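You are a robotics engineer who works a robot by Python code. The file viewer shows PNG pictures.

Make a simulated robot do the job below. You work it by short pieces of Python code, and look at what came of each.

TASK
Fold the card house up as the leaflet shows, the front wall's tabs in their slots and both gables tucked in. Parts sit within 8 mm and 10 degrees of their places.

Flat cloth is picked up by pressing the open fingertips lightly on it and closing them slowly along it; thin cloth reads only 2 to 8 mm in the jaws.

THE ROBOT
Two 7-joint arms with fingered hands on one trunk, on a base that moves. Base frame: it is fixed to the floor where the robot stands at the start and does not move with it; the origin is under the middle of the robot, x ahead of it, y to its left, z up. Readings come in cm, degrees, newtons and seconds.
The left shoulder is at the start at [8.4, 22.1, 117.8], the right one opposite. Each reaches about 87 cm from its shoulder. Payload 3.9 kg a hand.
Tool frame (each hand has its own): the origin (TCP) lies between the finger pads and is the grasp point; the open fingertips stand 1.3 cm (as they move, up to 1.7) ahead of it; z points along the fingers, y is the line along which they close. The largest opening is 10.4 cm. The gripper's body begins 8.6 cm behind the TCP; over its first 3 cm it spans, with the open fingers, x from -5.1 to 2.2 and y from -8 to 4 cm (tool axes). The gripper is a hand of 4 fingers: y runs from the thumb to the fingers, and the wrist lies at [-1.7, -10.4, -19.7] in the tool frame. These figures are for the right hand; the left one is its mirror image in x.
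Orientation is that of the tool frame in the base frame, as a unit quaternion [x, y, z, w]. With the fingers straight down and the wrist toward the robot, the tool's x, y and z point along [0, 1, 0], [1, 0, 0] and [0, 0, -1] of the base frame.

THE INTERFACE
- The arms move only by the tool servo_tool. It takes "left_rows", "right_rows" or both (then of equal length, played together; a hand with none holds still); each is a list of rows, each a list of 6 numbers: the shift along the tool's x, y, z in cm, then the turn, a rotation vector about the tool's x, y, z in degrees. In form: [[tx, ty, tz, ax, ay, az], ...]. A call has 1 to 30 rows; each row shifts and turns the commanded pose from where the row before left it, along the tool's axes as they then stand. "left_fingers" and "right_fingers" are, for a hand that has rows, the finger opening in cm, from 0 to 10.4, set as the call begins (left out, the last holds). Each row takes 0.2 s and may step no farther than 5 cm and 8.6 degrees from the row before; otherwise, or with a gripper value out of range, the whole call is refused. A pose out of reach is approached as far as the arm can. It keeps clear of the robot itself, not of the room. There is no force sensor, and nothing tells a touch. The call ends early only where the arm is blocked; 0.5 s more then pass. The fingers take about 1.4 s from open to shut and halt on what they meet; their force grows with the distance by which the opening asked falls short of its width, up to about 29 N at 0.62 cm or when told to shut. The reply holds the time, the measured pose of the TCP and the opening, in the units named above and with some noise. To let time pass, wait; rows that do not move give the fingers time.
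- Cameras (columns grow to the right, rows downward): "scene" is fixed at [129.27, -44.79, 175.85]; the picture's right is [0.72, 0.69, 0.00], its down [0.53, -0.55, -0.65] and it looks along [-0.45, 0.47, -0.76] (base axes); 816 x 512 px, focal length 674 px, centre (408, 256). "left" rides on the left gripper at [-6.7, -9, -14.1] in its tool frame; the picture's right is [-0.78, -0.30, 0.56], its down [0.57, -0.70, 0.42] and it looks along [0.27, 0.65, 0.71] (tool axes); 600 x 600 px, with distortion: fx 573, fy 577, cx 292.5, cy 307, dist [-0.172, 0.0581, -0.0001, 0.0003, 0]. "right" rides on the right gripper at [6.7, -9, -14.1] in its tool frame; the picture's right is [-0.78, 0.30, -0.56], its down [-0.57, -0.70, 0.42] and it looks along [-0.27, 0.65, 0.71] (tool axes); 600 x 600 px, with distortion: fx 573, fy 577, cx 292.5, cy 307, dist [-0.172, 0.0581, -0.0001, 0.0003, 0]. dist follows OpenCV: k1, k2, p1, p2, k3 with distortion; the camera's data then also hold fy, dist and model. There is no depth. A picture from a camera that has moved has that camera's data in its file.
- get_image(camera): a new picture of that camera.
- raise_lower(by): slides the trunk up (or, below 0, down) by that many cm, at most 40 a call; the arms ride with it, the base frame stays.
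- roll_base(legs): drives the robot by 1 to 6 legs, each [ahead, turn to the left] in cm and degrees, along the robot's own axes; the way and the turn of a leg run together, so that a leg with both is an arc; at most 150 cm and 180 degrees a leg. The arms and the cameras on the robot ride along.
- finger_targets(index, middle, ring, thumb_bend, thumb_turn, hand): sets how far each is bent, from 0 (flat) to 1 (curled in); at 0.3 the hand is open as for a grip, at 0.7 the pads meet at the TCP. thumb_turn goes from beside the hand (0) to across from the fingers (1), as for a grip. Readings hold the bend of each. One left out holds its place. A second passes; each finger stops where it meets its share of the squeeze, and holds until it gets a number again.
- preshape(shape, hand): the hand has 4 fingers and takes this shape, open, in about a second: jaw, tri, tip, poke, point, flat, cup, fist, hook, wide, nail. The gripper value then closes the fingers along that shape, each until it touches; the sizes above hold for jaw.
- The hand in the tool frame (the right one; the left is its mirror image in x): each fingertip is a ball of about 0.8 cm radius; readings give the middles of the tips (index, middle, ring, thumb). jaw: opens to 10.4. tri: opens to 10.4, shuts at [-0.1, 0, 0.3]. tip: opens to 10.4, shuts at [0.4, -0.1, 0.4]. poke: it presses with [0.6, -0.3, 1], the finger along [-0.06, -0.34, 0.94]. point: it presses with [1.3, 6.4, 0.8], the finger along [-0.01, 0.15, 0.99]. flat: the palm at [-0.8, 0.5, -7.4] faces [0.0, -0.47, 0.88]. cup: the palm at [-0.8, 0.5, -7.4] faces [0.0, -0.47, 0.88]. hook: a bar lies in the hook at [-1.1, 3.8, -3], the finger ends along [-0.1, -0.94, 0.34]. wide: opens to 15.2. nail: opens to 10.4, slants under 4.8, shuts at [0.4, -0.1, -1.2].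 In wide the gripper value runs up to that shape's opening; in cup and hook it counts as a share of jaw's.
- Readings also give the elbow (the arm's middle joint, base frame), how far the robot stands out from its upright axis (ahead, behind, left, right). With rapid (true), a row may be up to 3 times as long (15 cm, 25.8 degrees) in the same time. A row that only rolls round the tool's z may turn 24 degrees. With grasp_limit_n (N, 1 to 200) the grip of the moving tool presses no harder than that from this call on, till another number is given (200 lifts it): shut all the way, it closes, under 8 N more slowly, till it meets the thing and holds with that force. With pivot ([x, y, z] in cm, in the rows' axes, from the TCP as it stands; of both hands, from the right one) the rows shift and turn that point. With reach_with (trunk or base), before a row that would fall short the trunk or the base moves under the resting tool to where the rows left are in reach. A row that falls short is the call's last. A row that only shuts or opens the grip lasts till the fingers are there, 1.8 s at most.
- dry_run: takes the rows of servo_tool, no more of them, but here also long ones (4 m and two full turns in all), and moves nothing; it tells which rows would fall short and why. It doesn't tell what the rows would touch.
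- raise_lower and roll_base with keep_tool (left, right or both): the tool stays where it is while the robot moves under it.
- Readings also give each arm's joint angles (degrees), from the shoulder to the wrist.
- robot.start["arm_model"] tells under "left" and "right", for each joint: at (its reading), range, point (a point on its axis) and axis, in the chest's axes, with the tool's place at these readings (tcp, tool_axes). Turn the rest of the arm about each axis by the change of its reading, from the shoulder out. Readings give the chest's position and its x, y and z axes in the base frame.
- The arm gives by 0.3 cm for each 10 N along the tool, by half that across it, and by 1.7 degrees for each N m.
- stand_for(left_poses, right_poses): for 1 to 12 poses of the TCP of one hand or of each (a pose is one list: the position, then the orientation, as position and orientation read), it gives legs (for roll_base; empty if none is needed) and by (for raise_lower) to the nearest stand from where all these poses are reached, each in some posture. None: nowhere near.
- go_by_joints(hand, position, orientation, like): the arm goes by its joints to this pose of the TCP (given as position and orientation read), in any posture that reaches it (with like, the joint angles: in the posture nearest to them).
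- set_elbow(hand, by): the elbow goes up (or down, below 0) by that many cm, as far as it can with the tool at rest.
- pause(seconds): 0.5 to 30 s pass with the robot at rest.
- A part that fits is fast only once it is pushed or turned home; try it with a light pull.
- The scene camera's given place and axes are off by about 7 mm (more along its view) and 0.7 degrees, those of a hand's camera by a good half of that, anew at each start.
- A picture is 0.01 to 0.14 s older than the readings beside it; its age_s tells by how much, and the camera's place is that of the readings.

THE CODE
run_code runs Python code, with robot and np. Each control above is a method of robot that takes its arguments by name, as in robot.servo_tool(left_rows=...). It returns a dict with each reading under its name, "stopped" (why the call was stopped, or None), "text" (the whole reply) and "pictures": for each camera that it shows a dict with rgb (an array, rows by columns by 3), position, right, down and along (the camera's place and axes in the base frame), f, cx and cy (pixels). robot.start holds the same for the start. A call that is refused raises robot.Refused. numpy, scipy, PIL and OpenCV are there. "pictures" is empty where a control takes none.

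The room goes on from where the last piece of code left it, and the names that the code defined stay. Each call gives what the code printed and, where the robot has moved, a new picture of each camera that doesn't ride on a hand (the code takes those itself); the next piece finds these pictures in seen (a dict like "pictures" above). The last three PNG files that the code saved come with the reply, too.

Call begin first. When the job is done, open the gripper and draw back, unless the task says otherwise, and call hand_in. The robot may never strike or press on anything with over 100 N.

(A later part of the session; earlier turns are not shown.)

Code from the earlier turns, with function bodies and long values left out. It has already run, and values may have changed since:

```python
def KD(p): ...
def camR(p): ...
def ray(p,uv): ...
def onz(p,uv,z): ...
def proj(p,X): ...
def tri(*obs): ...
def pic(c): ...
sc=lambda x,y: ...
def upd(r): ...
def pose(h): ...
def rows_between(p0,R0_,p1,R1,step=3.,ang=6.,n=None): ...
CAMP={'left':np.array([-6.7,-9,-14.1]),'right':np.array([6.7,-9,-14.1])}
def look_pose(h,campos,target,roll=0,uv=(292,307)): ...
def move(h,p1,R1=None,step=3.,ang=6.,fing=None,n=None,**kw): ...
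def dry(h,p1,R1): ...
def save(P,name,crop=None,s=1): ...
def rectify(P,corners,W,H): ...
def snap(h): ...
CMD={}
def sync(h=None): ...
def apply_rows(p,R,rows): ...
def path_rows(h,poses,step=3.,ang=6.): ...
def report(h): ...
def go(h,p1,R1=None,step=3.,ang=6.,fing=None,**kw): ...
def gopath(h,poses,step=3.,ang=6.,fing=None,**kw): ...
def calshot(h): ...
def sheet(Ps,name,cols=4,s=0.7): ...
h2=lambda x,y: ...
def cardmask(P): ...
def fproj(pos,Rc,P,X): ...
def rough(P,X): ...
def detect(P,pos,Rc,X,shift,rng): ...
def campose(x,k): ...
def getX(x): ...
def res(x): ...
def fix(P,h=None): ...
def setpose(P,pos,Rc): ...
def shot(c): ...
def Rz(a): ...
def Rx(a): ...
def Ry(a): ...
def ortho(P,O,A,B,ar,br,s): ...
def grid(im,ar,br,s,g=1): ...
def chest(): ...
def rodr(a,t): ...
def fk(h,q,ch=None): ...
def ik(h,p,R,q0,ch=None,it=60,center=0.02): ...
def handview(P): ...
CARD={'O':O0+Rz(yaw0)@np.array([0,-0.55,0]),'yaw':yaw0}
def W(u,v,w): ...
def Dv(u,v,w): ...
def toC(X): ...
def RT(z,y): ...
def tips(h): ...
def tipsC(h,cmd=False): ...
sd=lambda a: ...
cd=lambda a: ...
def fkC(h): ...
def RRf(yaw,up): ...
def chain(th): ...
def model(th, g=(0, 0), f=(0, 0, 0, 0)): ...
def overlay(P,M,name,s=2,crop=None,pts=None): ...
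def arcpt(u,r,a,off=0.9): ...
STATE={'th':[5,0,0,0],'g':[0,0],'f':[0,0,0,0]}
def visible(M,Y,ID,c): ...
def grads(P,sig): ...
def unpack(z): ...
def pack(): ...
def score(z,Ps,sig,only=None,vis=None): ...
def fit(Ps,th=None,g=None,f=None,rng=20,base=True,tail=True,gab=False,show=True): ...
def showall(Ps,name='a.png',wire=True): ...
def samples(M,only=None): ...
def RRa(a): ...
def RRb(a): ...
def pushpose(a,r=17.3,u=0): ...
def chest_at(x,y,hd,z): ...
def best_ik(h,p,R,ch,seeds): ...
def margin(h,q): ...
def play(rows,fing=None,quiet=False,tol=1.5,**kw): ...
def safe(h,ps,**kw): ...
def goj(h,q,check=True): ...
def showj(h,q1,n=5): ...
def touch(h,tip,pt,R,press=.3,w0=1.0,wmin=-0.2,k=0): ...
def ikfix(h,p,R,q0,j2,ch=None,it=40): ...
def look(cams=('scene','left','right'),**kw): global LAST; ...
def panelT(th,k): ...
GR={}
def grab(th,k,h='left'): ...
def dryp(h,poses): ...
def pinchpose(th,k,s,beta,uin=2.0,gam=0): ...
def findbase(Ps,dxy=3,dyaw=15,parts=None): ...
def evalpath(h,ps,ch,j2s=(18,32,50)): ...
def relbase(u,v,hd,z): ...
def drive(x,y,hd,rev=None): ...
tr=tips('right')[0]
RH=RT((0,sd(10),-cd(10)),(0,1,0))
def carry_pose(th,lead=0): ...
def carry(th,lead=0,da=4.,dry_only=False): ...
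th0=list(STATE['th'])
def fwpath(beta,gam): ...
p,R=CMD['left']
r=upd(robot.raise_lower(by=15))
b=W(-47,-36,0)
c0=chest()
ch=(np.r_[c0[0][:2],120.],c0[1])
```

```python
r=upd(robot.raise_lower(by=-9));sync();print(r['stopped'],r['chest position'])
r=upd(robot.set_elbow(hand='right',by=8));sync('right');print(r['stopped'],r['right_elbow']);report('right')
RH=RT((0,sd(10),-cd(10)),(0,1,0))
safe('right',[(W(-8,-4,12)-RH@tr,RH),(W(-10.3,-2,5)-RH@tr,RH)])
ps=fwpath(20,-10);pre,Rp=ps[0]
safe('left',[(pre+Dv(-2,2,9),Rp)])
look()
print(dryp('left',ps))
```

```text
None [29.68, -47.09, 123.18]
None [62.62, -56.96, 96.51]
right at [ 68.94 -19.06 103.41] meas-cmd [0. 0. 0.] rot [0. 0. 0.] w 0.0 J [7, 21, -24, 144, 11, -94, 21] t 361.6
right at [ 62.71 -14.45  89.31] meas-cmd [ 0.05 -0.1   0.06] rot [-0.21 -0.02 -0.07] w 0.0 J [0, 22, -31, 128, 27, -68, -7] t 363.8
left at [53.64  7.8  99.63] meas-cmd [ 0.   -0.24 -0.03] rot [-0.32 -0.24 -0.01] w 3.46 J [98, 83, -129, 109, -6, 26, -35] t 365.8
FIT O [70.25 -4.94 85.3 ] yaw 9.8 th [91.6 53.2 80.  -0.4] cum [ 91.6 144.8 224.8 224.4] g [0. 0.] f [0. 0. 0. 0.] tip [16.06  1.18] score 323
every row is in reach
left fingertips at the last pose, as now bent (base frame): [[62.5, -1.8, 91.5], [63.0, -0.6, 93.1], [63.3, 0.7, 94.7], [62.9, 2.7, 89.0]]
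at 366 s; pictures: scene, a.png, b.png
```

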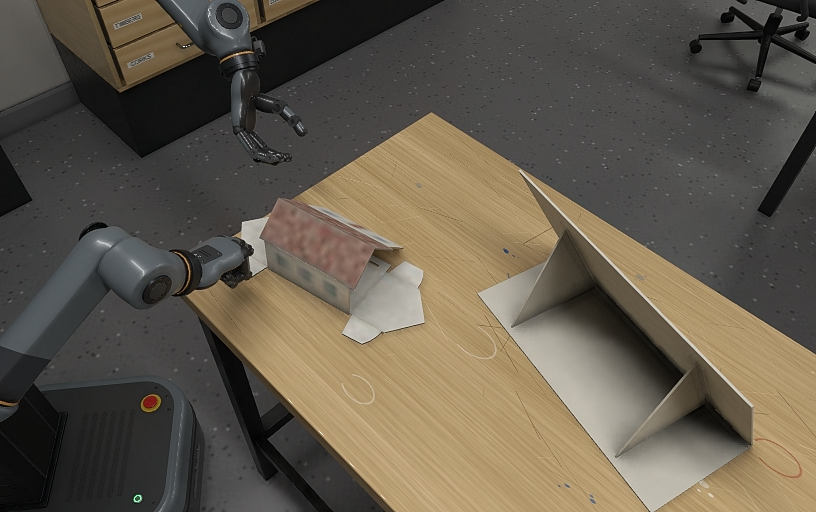

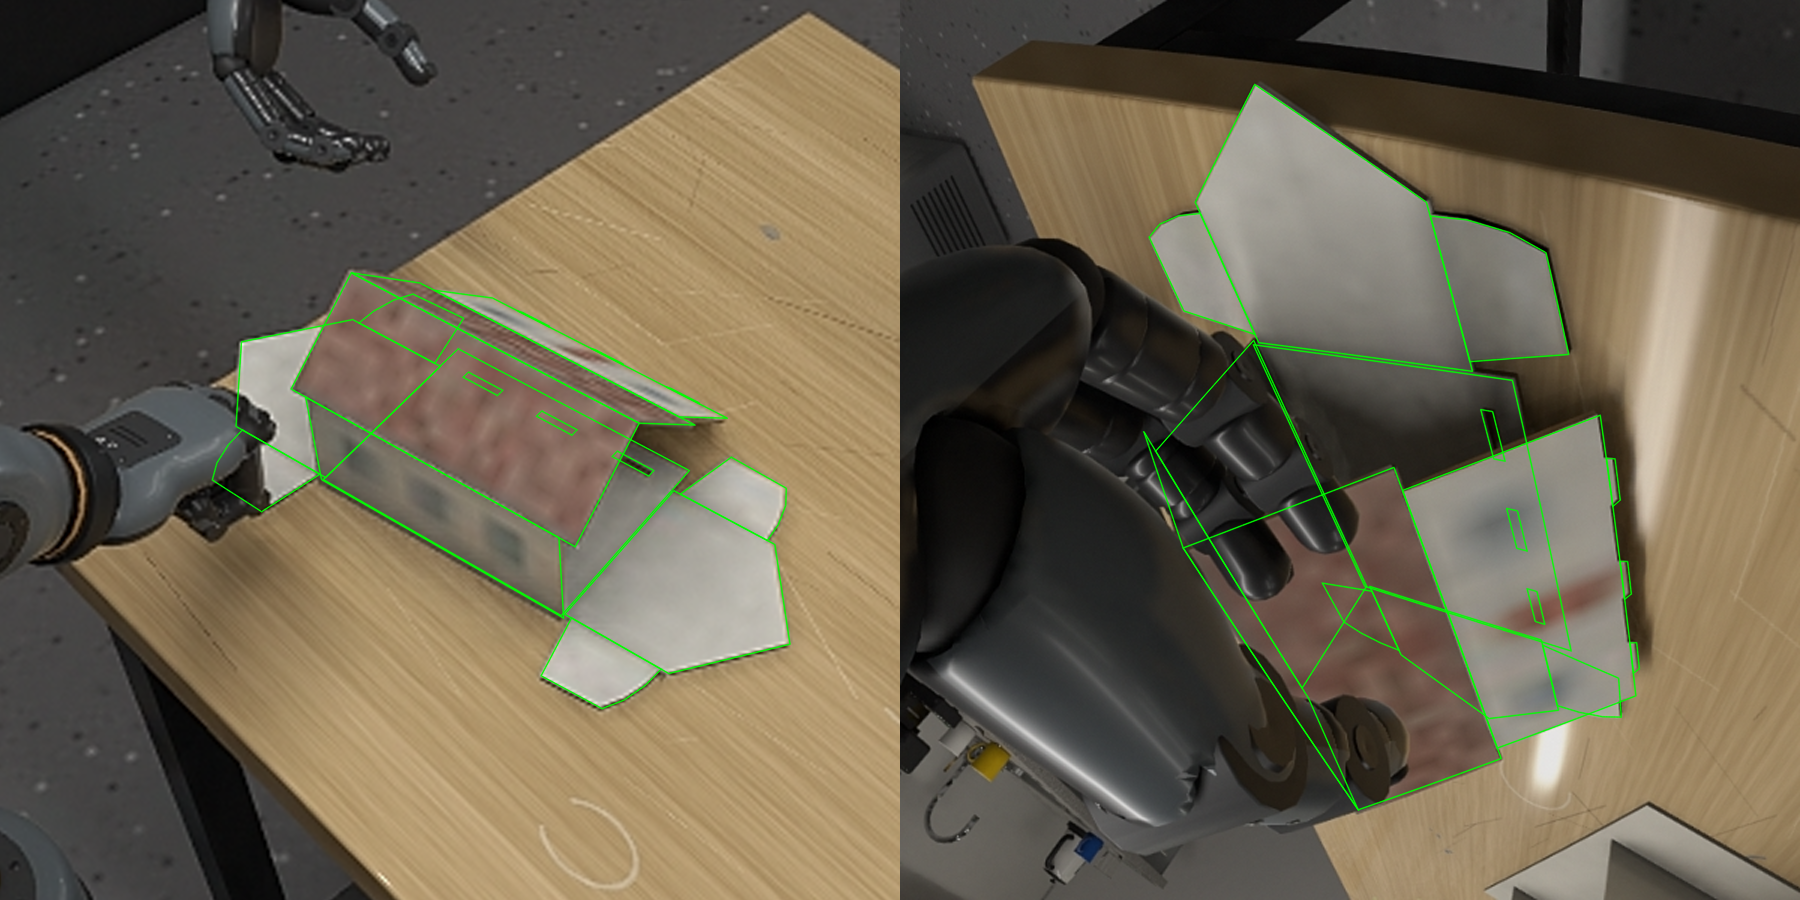

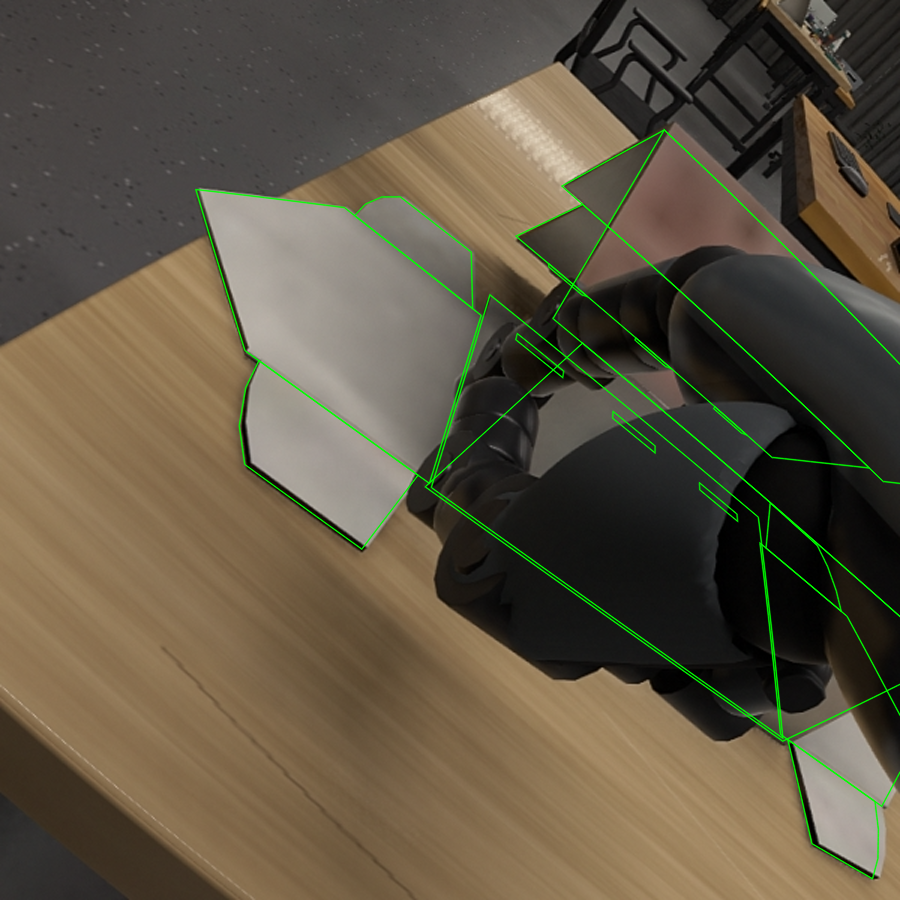

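```python
safe('right',[(W(-10.3,1.2,3)-RH@tr,RH),(W(-10.3,1.2,1.2)-RH@tr,RH)],step=1.5)
touch('right',tr,(-10.3,1.2),RH,press=.35,w0=.85)
th0=list(STATE['th']);pp,Rp=pinchpose(th0,3,4.2,20,2.3,-8);nn=panelT(th0,3)[1][:,2]
safe('left',[(pp-nn*.6+Dv(-6,0,1.0),Rp)],fing=2.6)
safe('left',[(pp-nn*.6+Dv(-3.5,0,0),Rp),(pp-nn*.6,Rp)],step=.8);print(tipsC('left'))
look()
```

```text
right at [ 62.23 -11.56  85.35] meas-cmd [ 0.05 -0.15 -0.1 ] rot [-0.1  -0.01 -0.07] w 0.0 J [3, 20, -34, 119, 25, -62, -8] t 367.3
['0.85:1.03', '0.70:0.90', '0.55:0.55', '0.40:0.52', '0.25:0.55', '0.10:0.54'] [ 1.3   6.23 -0.02]
left at [55.42  7.06 89.73] meas-cmd [ 0.09 -0.2  -0.12] rot [-0.27 -0.13  0.01] w 2.61 J [74, 75, -114, 104, 2, 15, -50] t 371.2
left at [61.37  8.2  88.65] meas-cmd [ 0.13 -0.08 -0.2 ] rot [-0.33 -0.16  0.1 ] w 2.71 J [75, 63, -113, 93, 5, 16, -47] t 373.4
[[-6.66 13.62  1.24]
 [-6.1  12.24  2.63]
 [-5.64 10.88  3.88]
 [-5.95 16.11  4.8 ]]
FIT O [70.23 -4.94 85.3 ] yaw 9.6 th [91.3 52.3 80.6  0.7] cum [ 91.3 143.6 224.3 225. ] g [0. 0.] f [0. 0. 0. 0.] tip [15.94  1.29] score 235
at 373 s; pictures: scene, a.png, b.png
```

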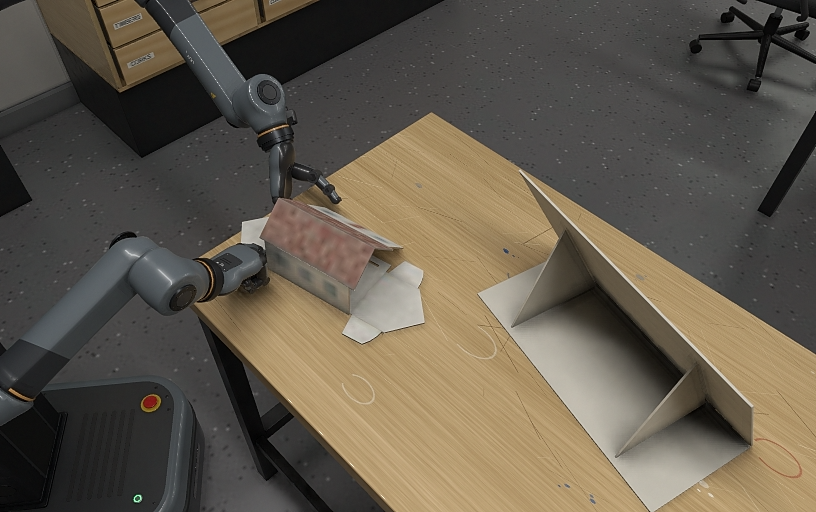

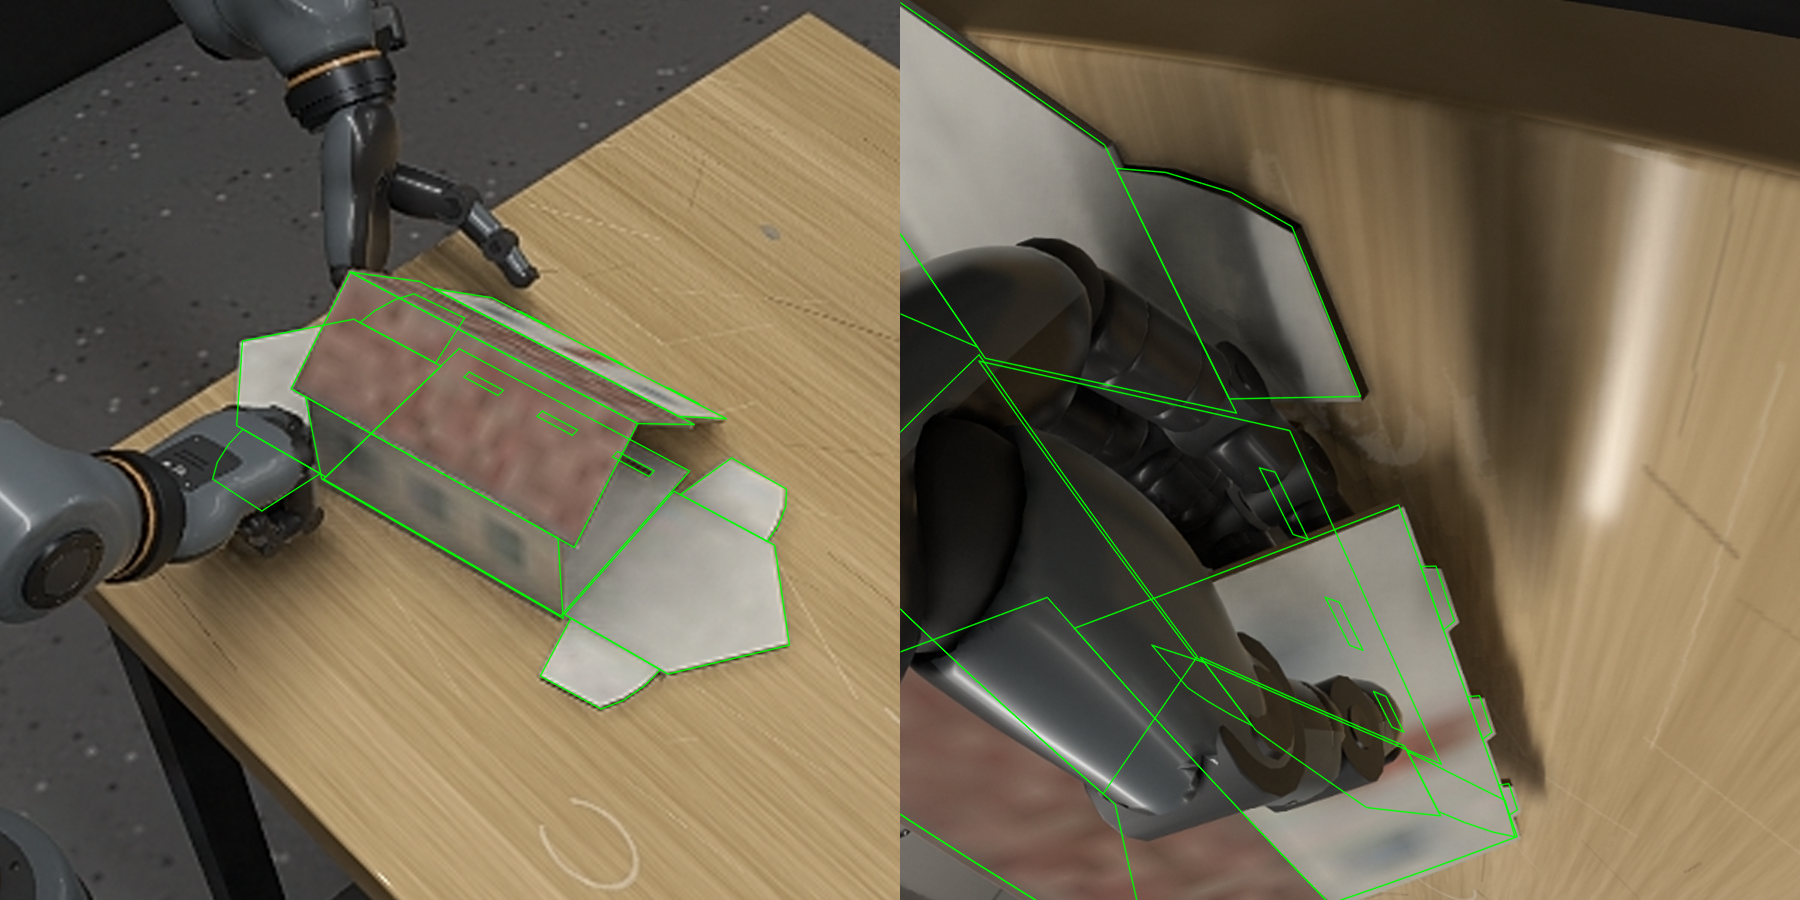

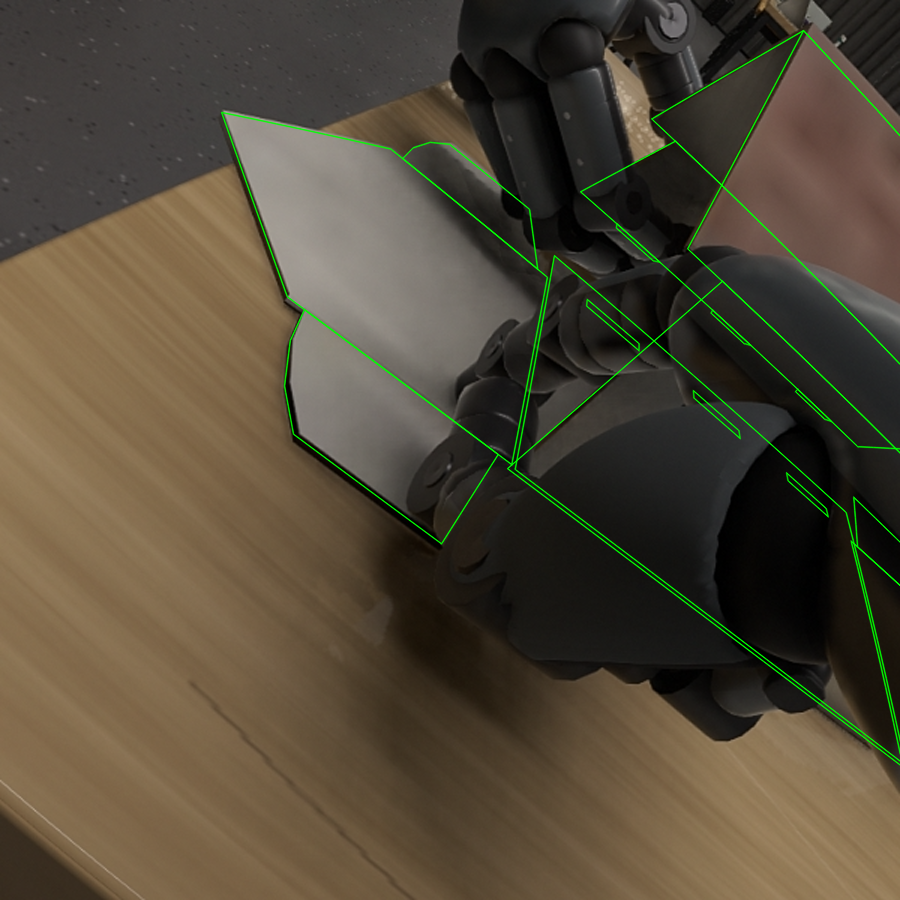

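```python
play({'left':[[0]*6]},{'left':0},grasp_limit_n=18)
upd(robot.pause(seconds=.5));print(tips('left'))
sv=CMD['left'];CMD['left']=(pp,Rp);grab(th0,3);GR['lead']=0;CMD['left']=sv
GR['th']=np.array(th0)+[-1.3,-1,0,2.3]
carry([85,44,84,15],3)
carry([84,42,87,45],8);print(tips('left'));report('right')
look(th=[84,42,87,44],rng=10)
```

```text
left at [61.33  8.19 88.66] meas-cmd [ 0.09 -0.09 -0.19] rot [-0.29 -0.22 -0.02] w 0.03 J [75, 63, -113, 93, 5, 16, -47] t 374.9
[[-0.68  0.51  0.42]
 [ 1.14  0.56  0.32]
 [ 2.99  0.6   0.09]
 [ 0.01 -0.9   0.22]]
left at [61.66  6.36 90.5 ] meas-cmd [ 0.11 -0.09 -0.28] rot [ 0.25 -0.07  0.08] w 0.02 J [77, 65, -113, 96, 6, 20, -43] t 377.1
left at [62.05  4.09 89.88] meas-cmd [ 0.1  -0.01 -0.16] rot [-0.17 -0.15 -0.08] w 0.01 J [68, 58, -110, 81, 23, 51, -36] t 379.5
[[-0.7   0.43  0.29]
 [ 1.07  0.71  0.32]
 [ 3.    0.77  0.09]
 [ 0.02 -0.93  0.36]]
right at [ 62.3  -11.31  84.66] meas-cmd [0.12 0.1  0.31] rot [ 0.57  0.16 -0.07] w 9.58 J [2, 20, -34, 118, 25, -61, -8] t 379.5
FIT O [70.22 -4.81 85.3 ] yaw 9.5 th [84.9 39.6 89.3 48.2] cum [ 84.9 124.4 213.7 262. ] g [0. 0.] f [0. 0. 0. 0.] tip [10.39  2.03] score 256
at 379 s; pictures: scene, a.png, b.png
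```

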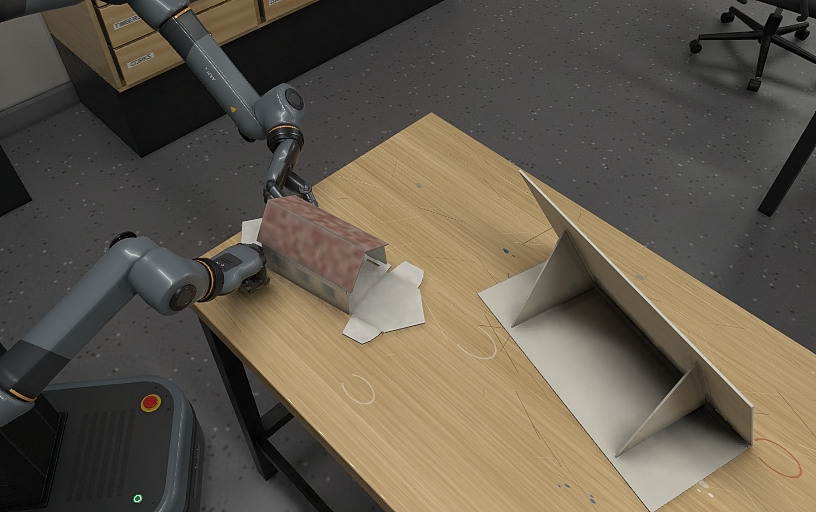

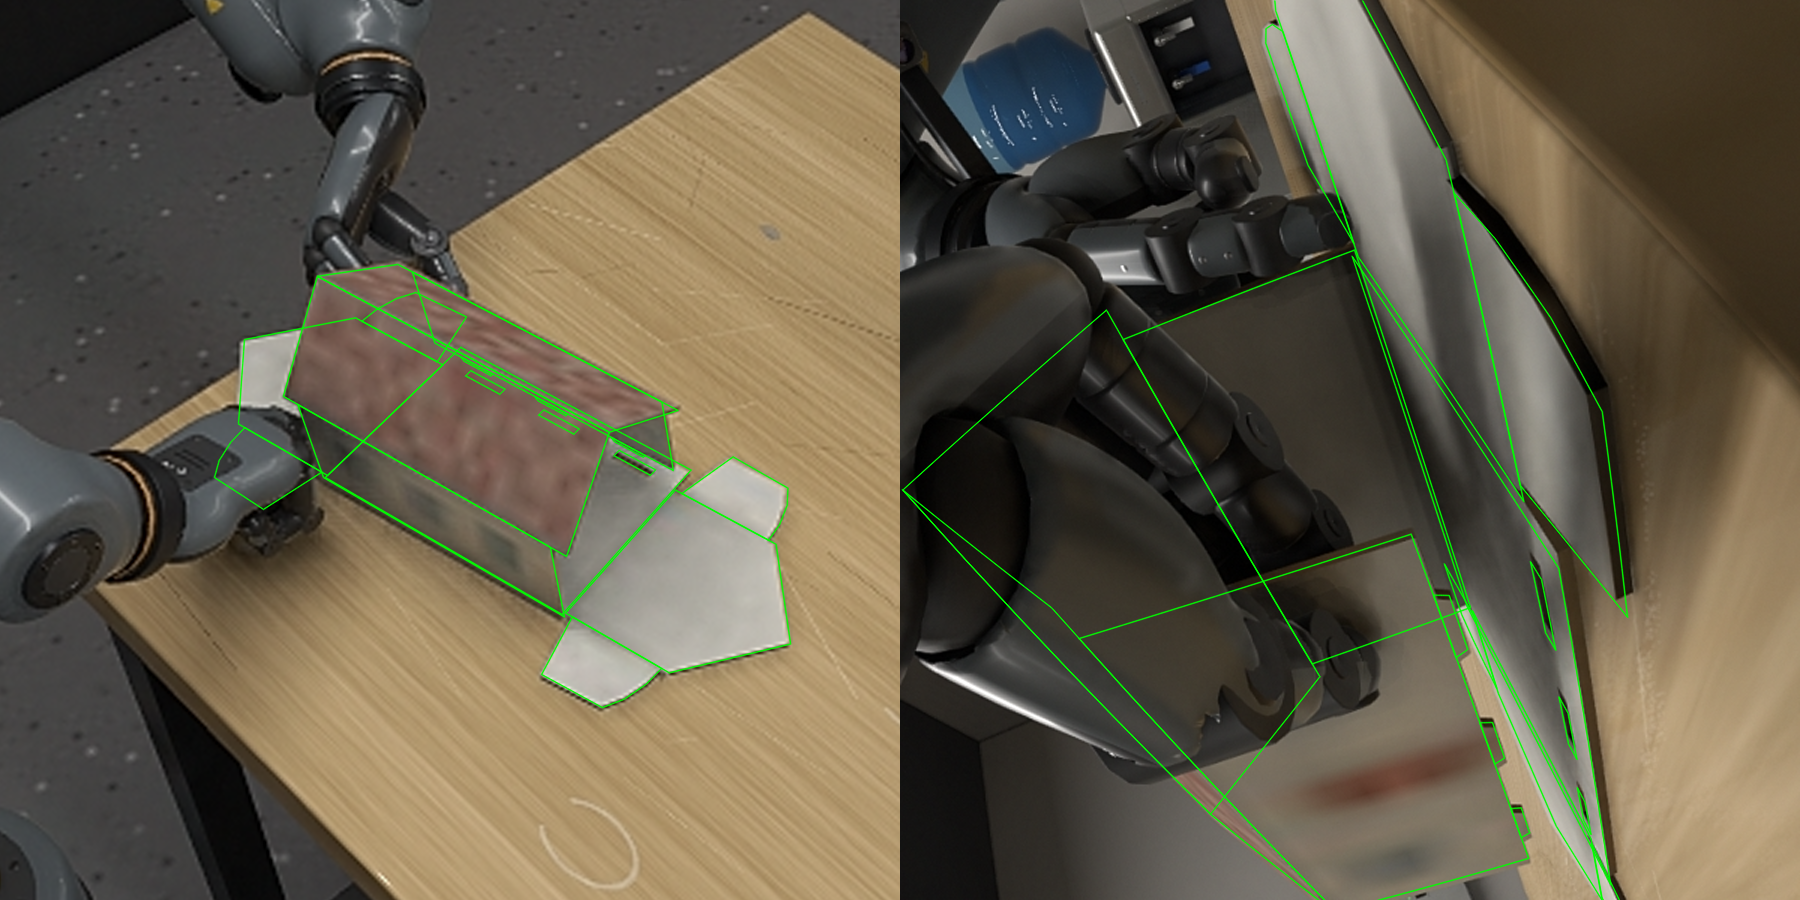

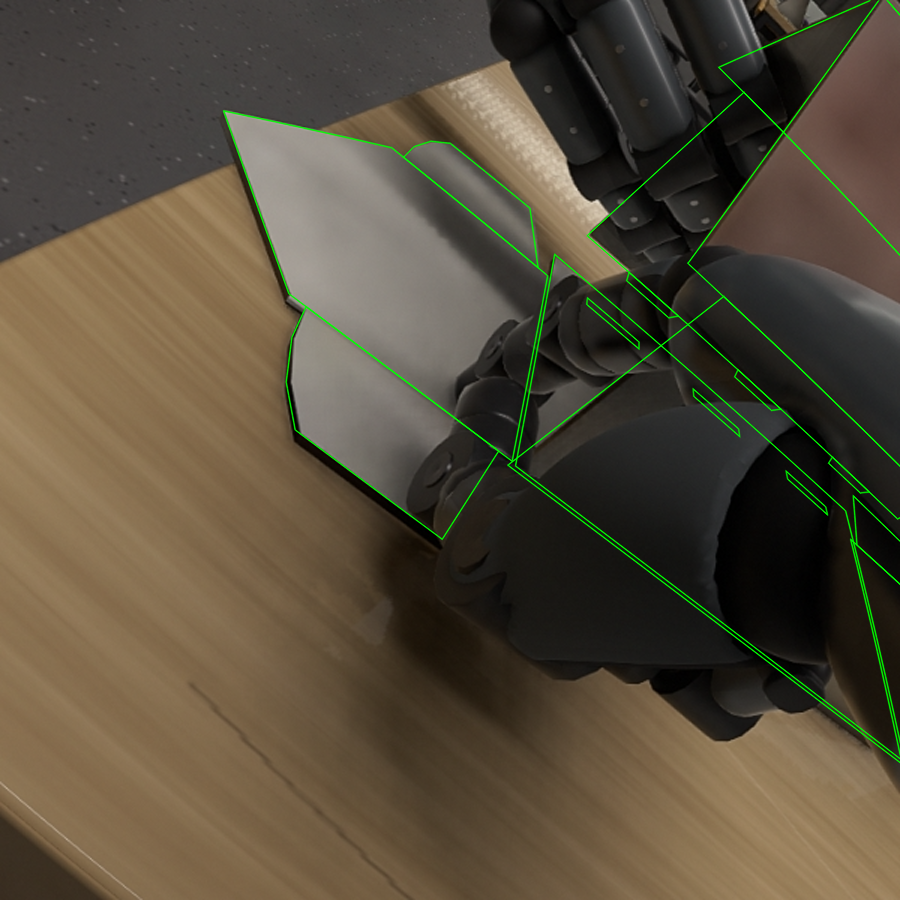

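```python
for t in (62,85):
    p,R=carry_pose([84,41,88,t],7);print(t,'cam',p+R@CAMP['left'],'flange',toC(p+R@[1.7,-6,-14]))
carry([84,41,88,63],7);print(tips('left'));report('right')
look(th=[84,40,89,65],rng=6)
```

```text
62 cam [46.39 10.52 85.95] flange [-18.37  17.8    9.09]
85 cam [47.05  6.61 82.78] flange [-18.37  17.22   5.74]
left at [62.29  2.71 89.74] meas-cmd [ 0.12 -0.05 -0.33] rot [ 0.39 -0.34  0.02] w 0.01 J [63, 53, -108, 74, 29, 63, -31] t 380.8
[[-0.66  0.41  0.44]
 [ 1.07  0.57  0.34]
 [ 3.05  0.54 -0.01]
 [ 0.02 -0.93  0.36]]
right at [ 62.17 -11.35  84.66] meas-cmd [-0.01  0.06  0.31] rot [0.8  0.28 0.06] w 0.0 J [2, 20, -34, 118, 25, -60, -8] t 380.8
FIT O [70.24 -4.74 85.3 ] yaw 9.8 th [89.2 34.8 92.6 67.2] cum [ 89.2 124.  216.6 283.8] g [0. 0.] f [0. 0. 0. 0.] tip [8.07 1.92] score 217
at 381 s; pictures: scene, a.png, b.png
```

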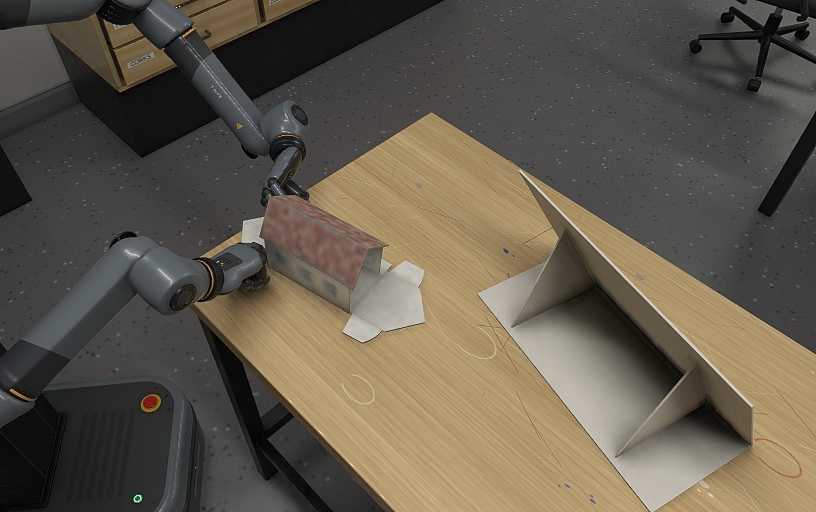

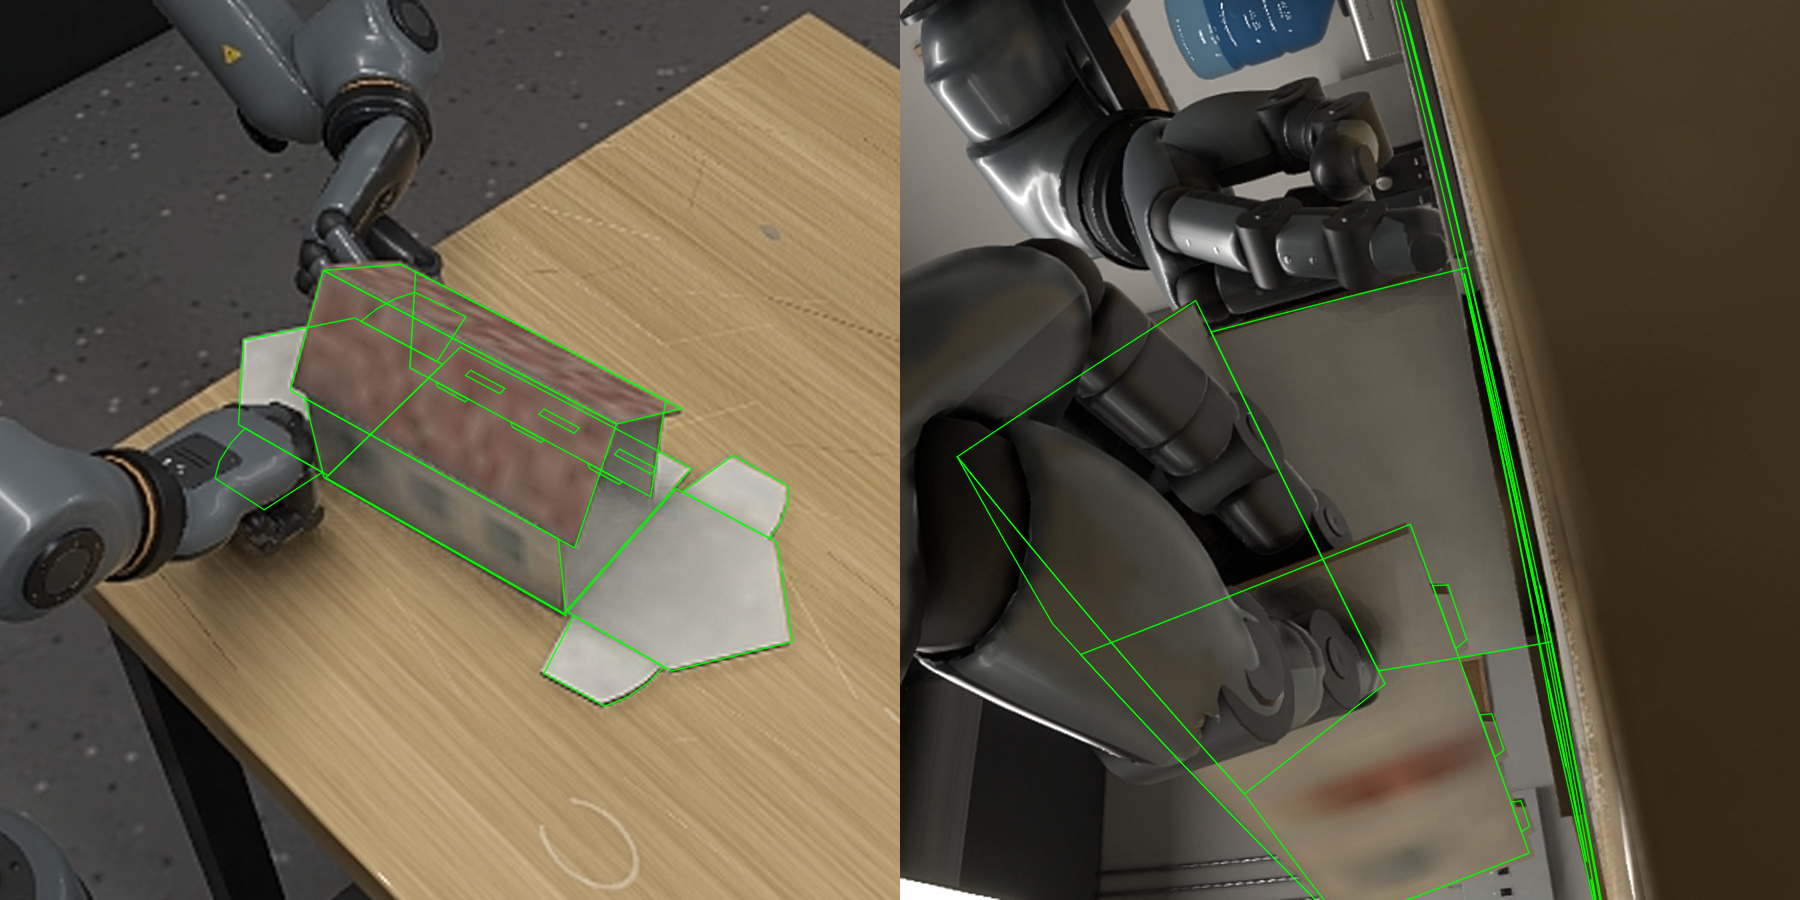

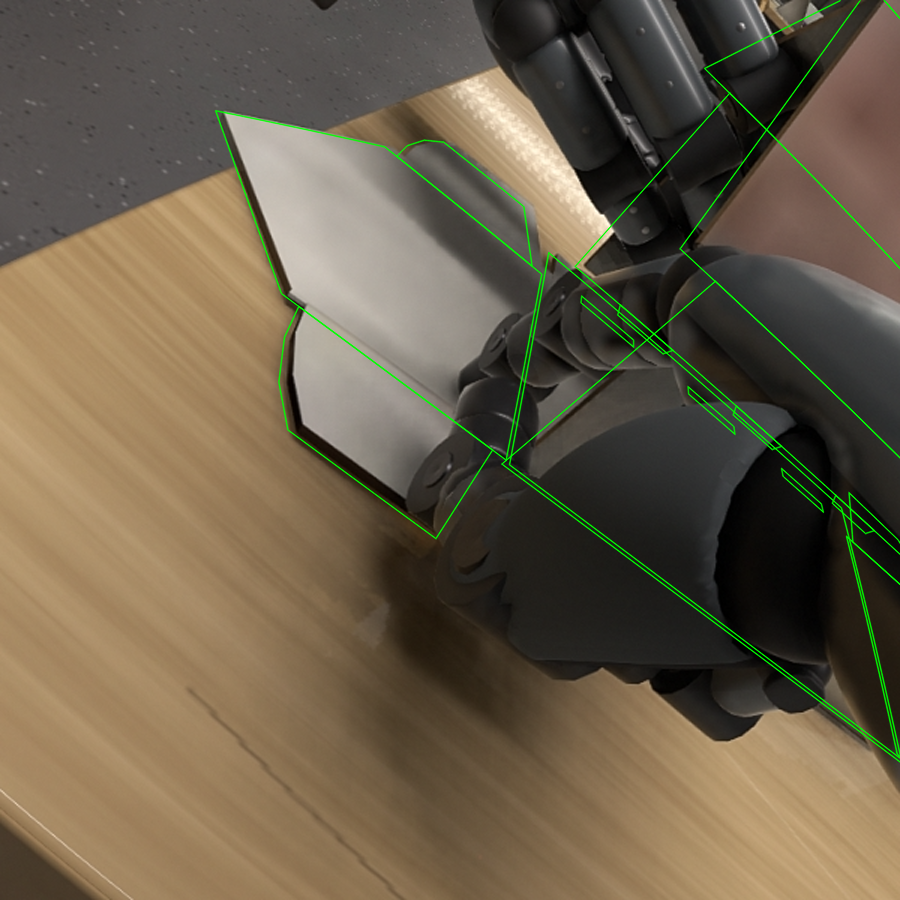

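```python
print(tips('right')[0])
go('right',CMD['right'][0]+[0,0,-.15])
carry([85,41,88,73],7);print(tips('left'));report('right');print(tips('right')[0])
look(th=[86,38,91,77],rng=6)
```

```text
[ 1.29  6.5  -0.08]
right at [ 62.27 -11.15  84.73] meas-cmd [0.09 0.26 0.53] rot [ 0.92  0.3  -0.05] w 0.0 J [2, 20, -34, 118, 25, -60, -9] t 381.3
left at [62.46  2.14 89.74] meas-cmd [ 0.19 -0.02 -0.34] rot [ 0.49 -0.64  0.35] w 0.01 J [60, 49, -107, 69, 33, 71, -26] t 382.5
[[-0.66  0.41  0.44]
 [ 1.07  0.57  0.34]
 [ 3.05  0.52  0.  ]
 [ 0.02 -0.93  0.36]]
right at [ 62.14 -11.23  84.83] meas-cmd [-0.04  0.18  0.63] rot [1.14 0.31 0.06] w 0.0 J [2, 20, -34, 118, 25, -60, -9] t 382.5
[1.34 6.32 0.01]
FIT O [70.24 -4.7  85.3 ] yaw 9.2 th [93.9 28.1 98.2 75.2] cum [ 93.9 122.  220.2 295.4] g [0. 0.] f [0. 0. 0. 0.] tip [6.86 2.16] score 149
at 382 s; pictures: scene, a.png, b.png
```

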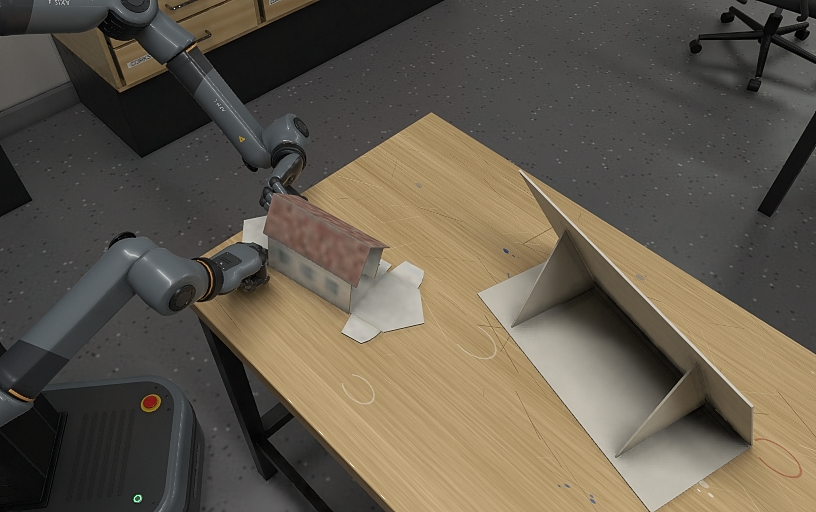

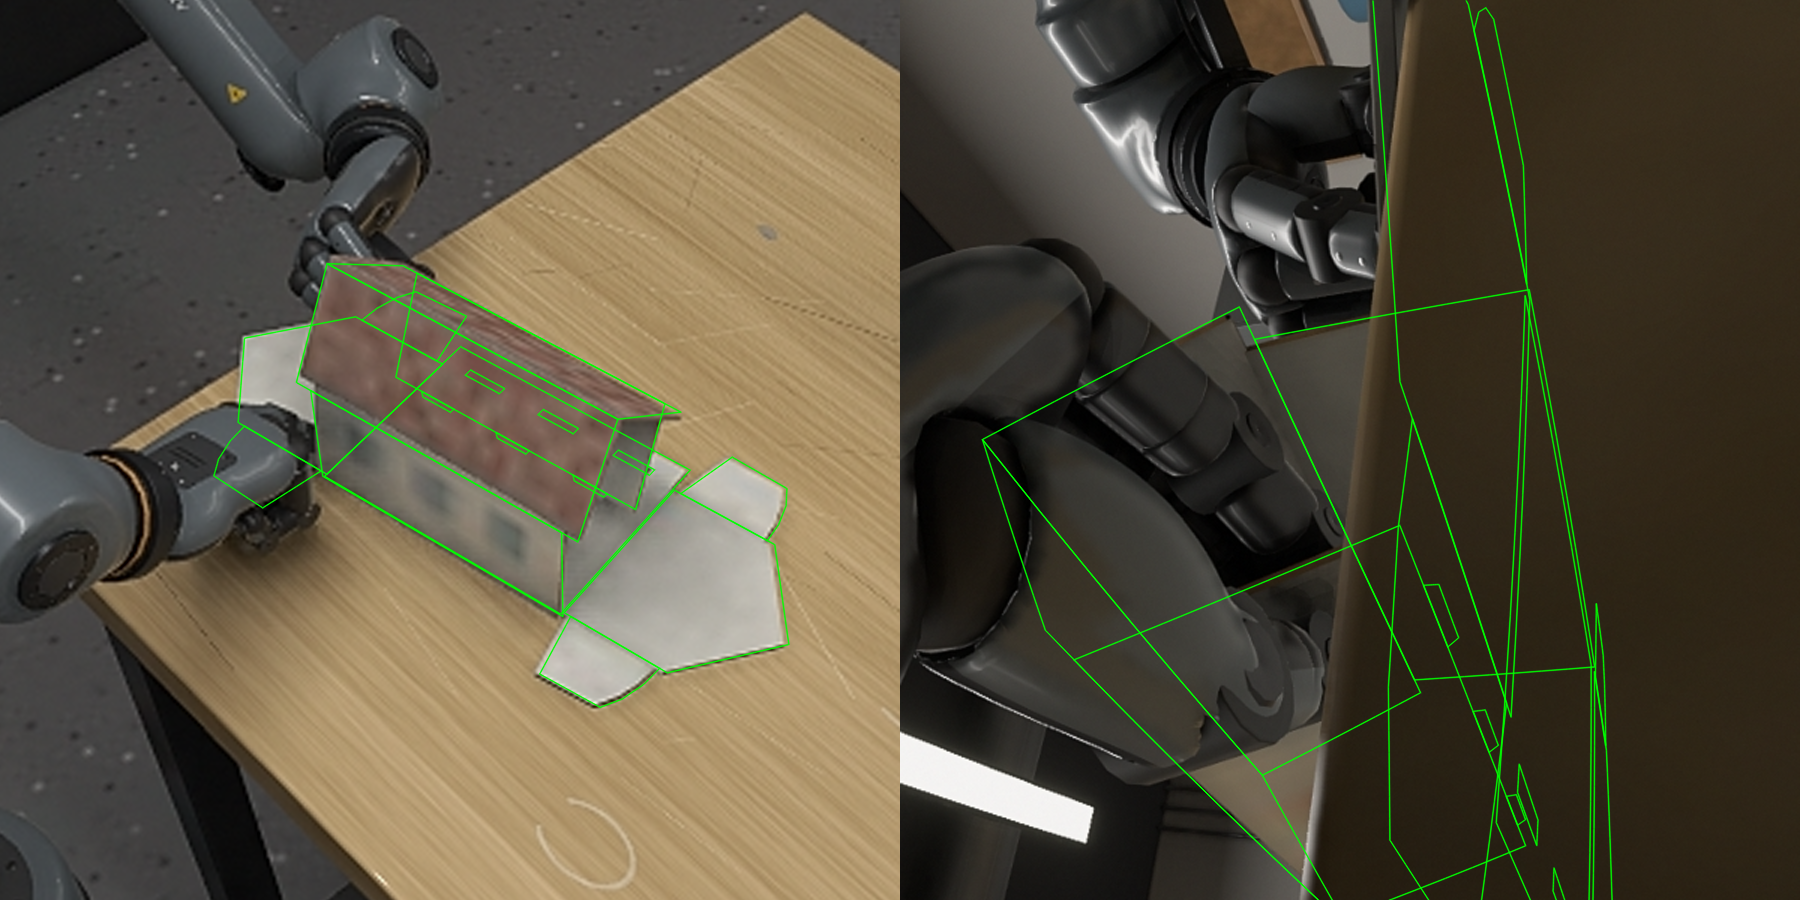

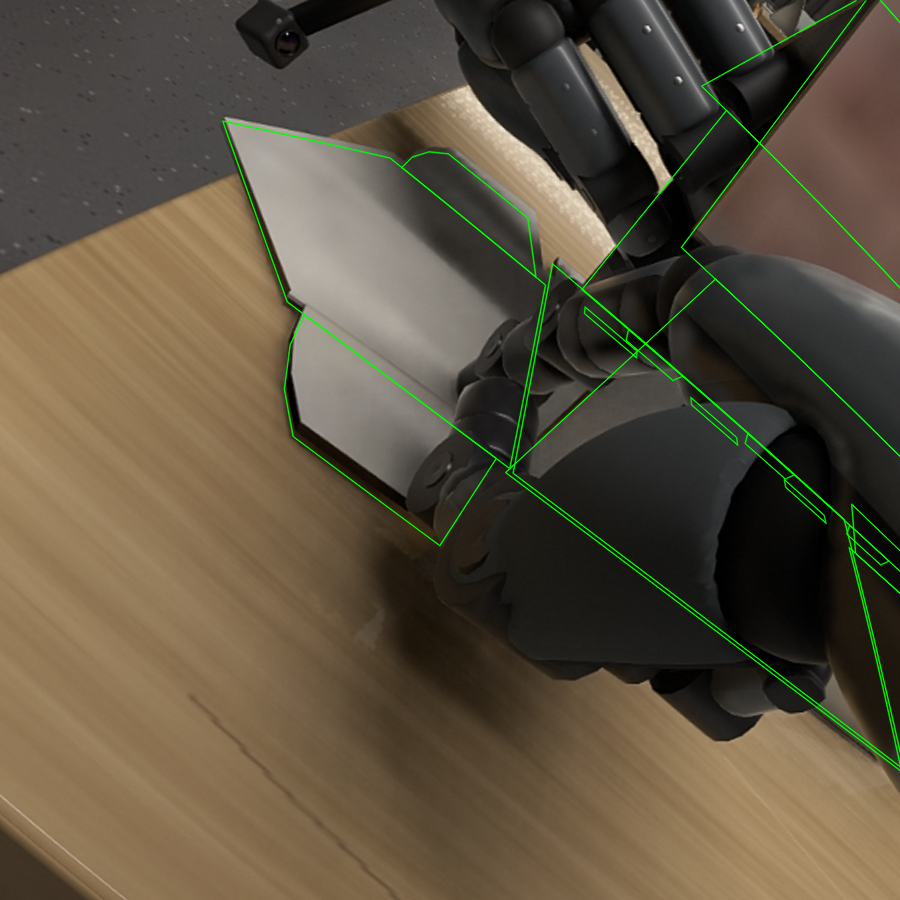

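```python
carry([85,43,86,55],3)
go('right',CMD['right'][0]+[0,0,.15],quiet=True)
tgt=[89,49,81,41];print(chain(tgt)[0])
carry(tgt,0)
look(th=[89,49,81,41],rng=6)
```

```text
left at [61.99  3.67 89.45] meas-cmd [-0.03  0.01 -0.27] rot [-0.22  0.09  0.08] w 0.01 J [66, 56, -109, 78, 25, 56, -34] t 384.1
[[ 0.   -0.12]
 [-0.12  6.88]
 [ 5.23 11.7 ]
 [10.82  7.17]
 [12.01  0.44]]
left at [61.72  5.22 88.37] meas-cmd [-0.02 -0.13 -0.09] rot [-0.01 -0.18 -0.03] w 0.01 J [67, 57, -110, 79, 20, 48, -39] t 386.0
FIT O [70.24 -4.82 85.3 ] yaw 9.9 th [91.8 44.4 84.4 41.2] cum [ 91.8 136.2 220.5 261.7] g [0. 0.] f [0. 0. 0. 0.] tip [11.87  0.42] score 219
at 386 s; pictures: scene, a.png, b.png
```

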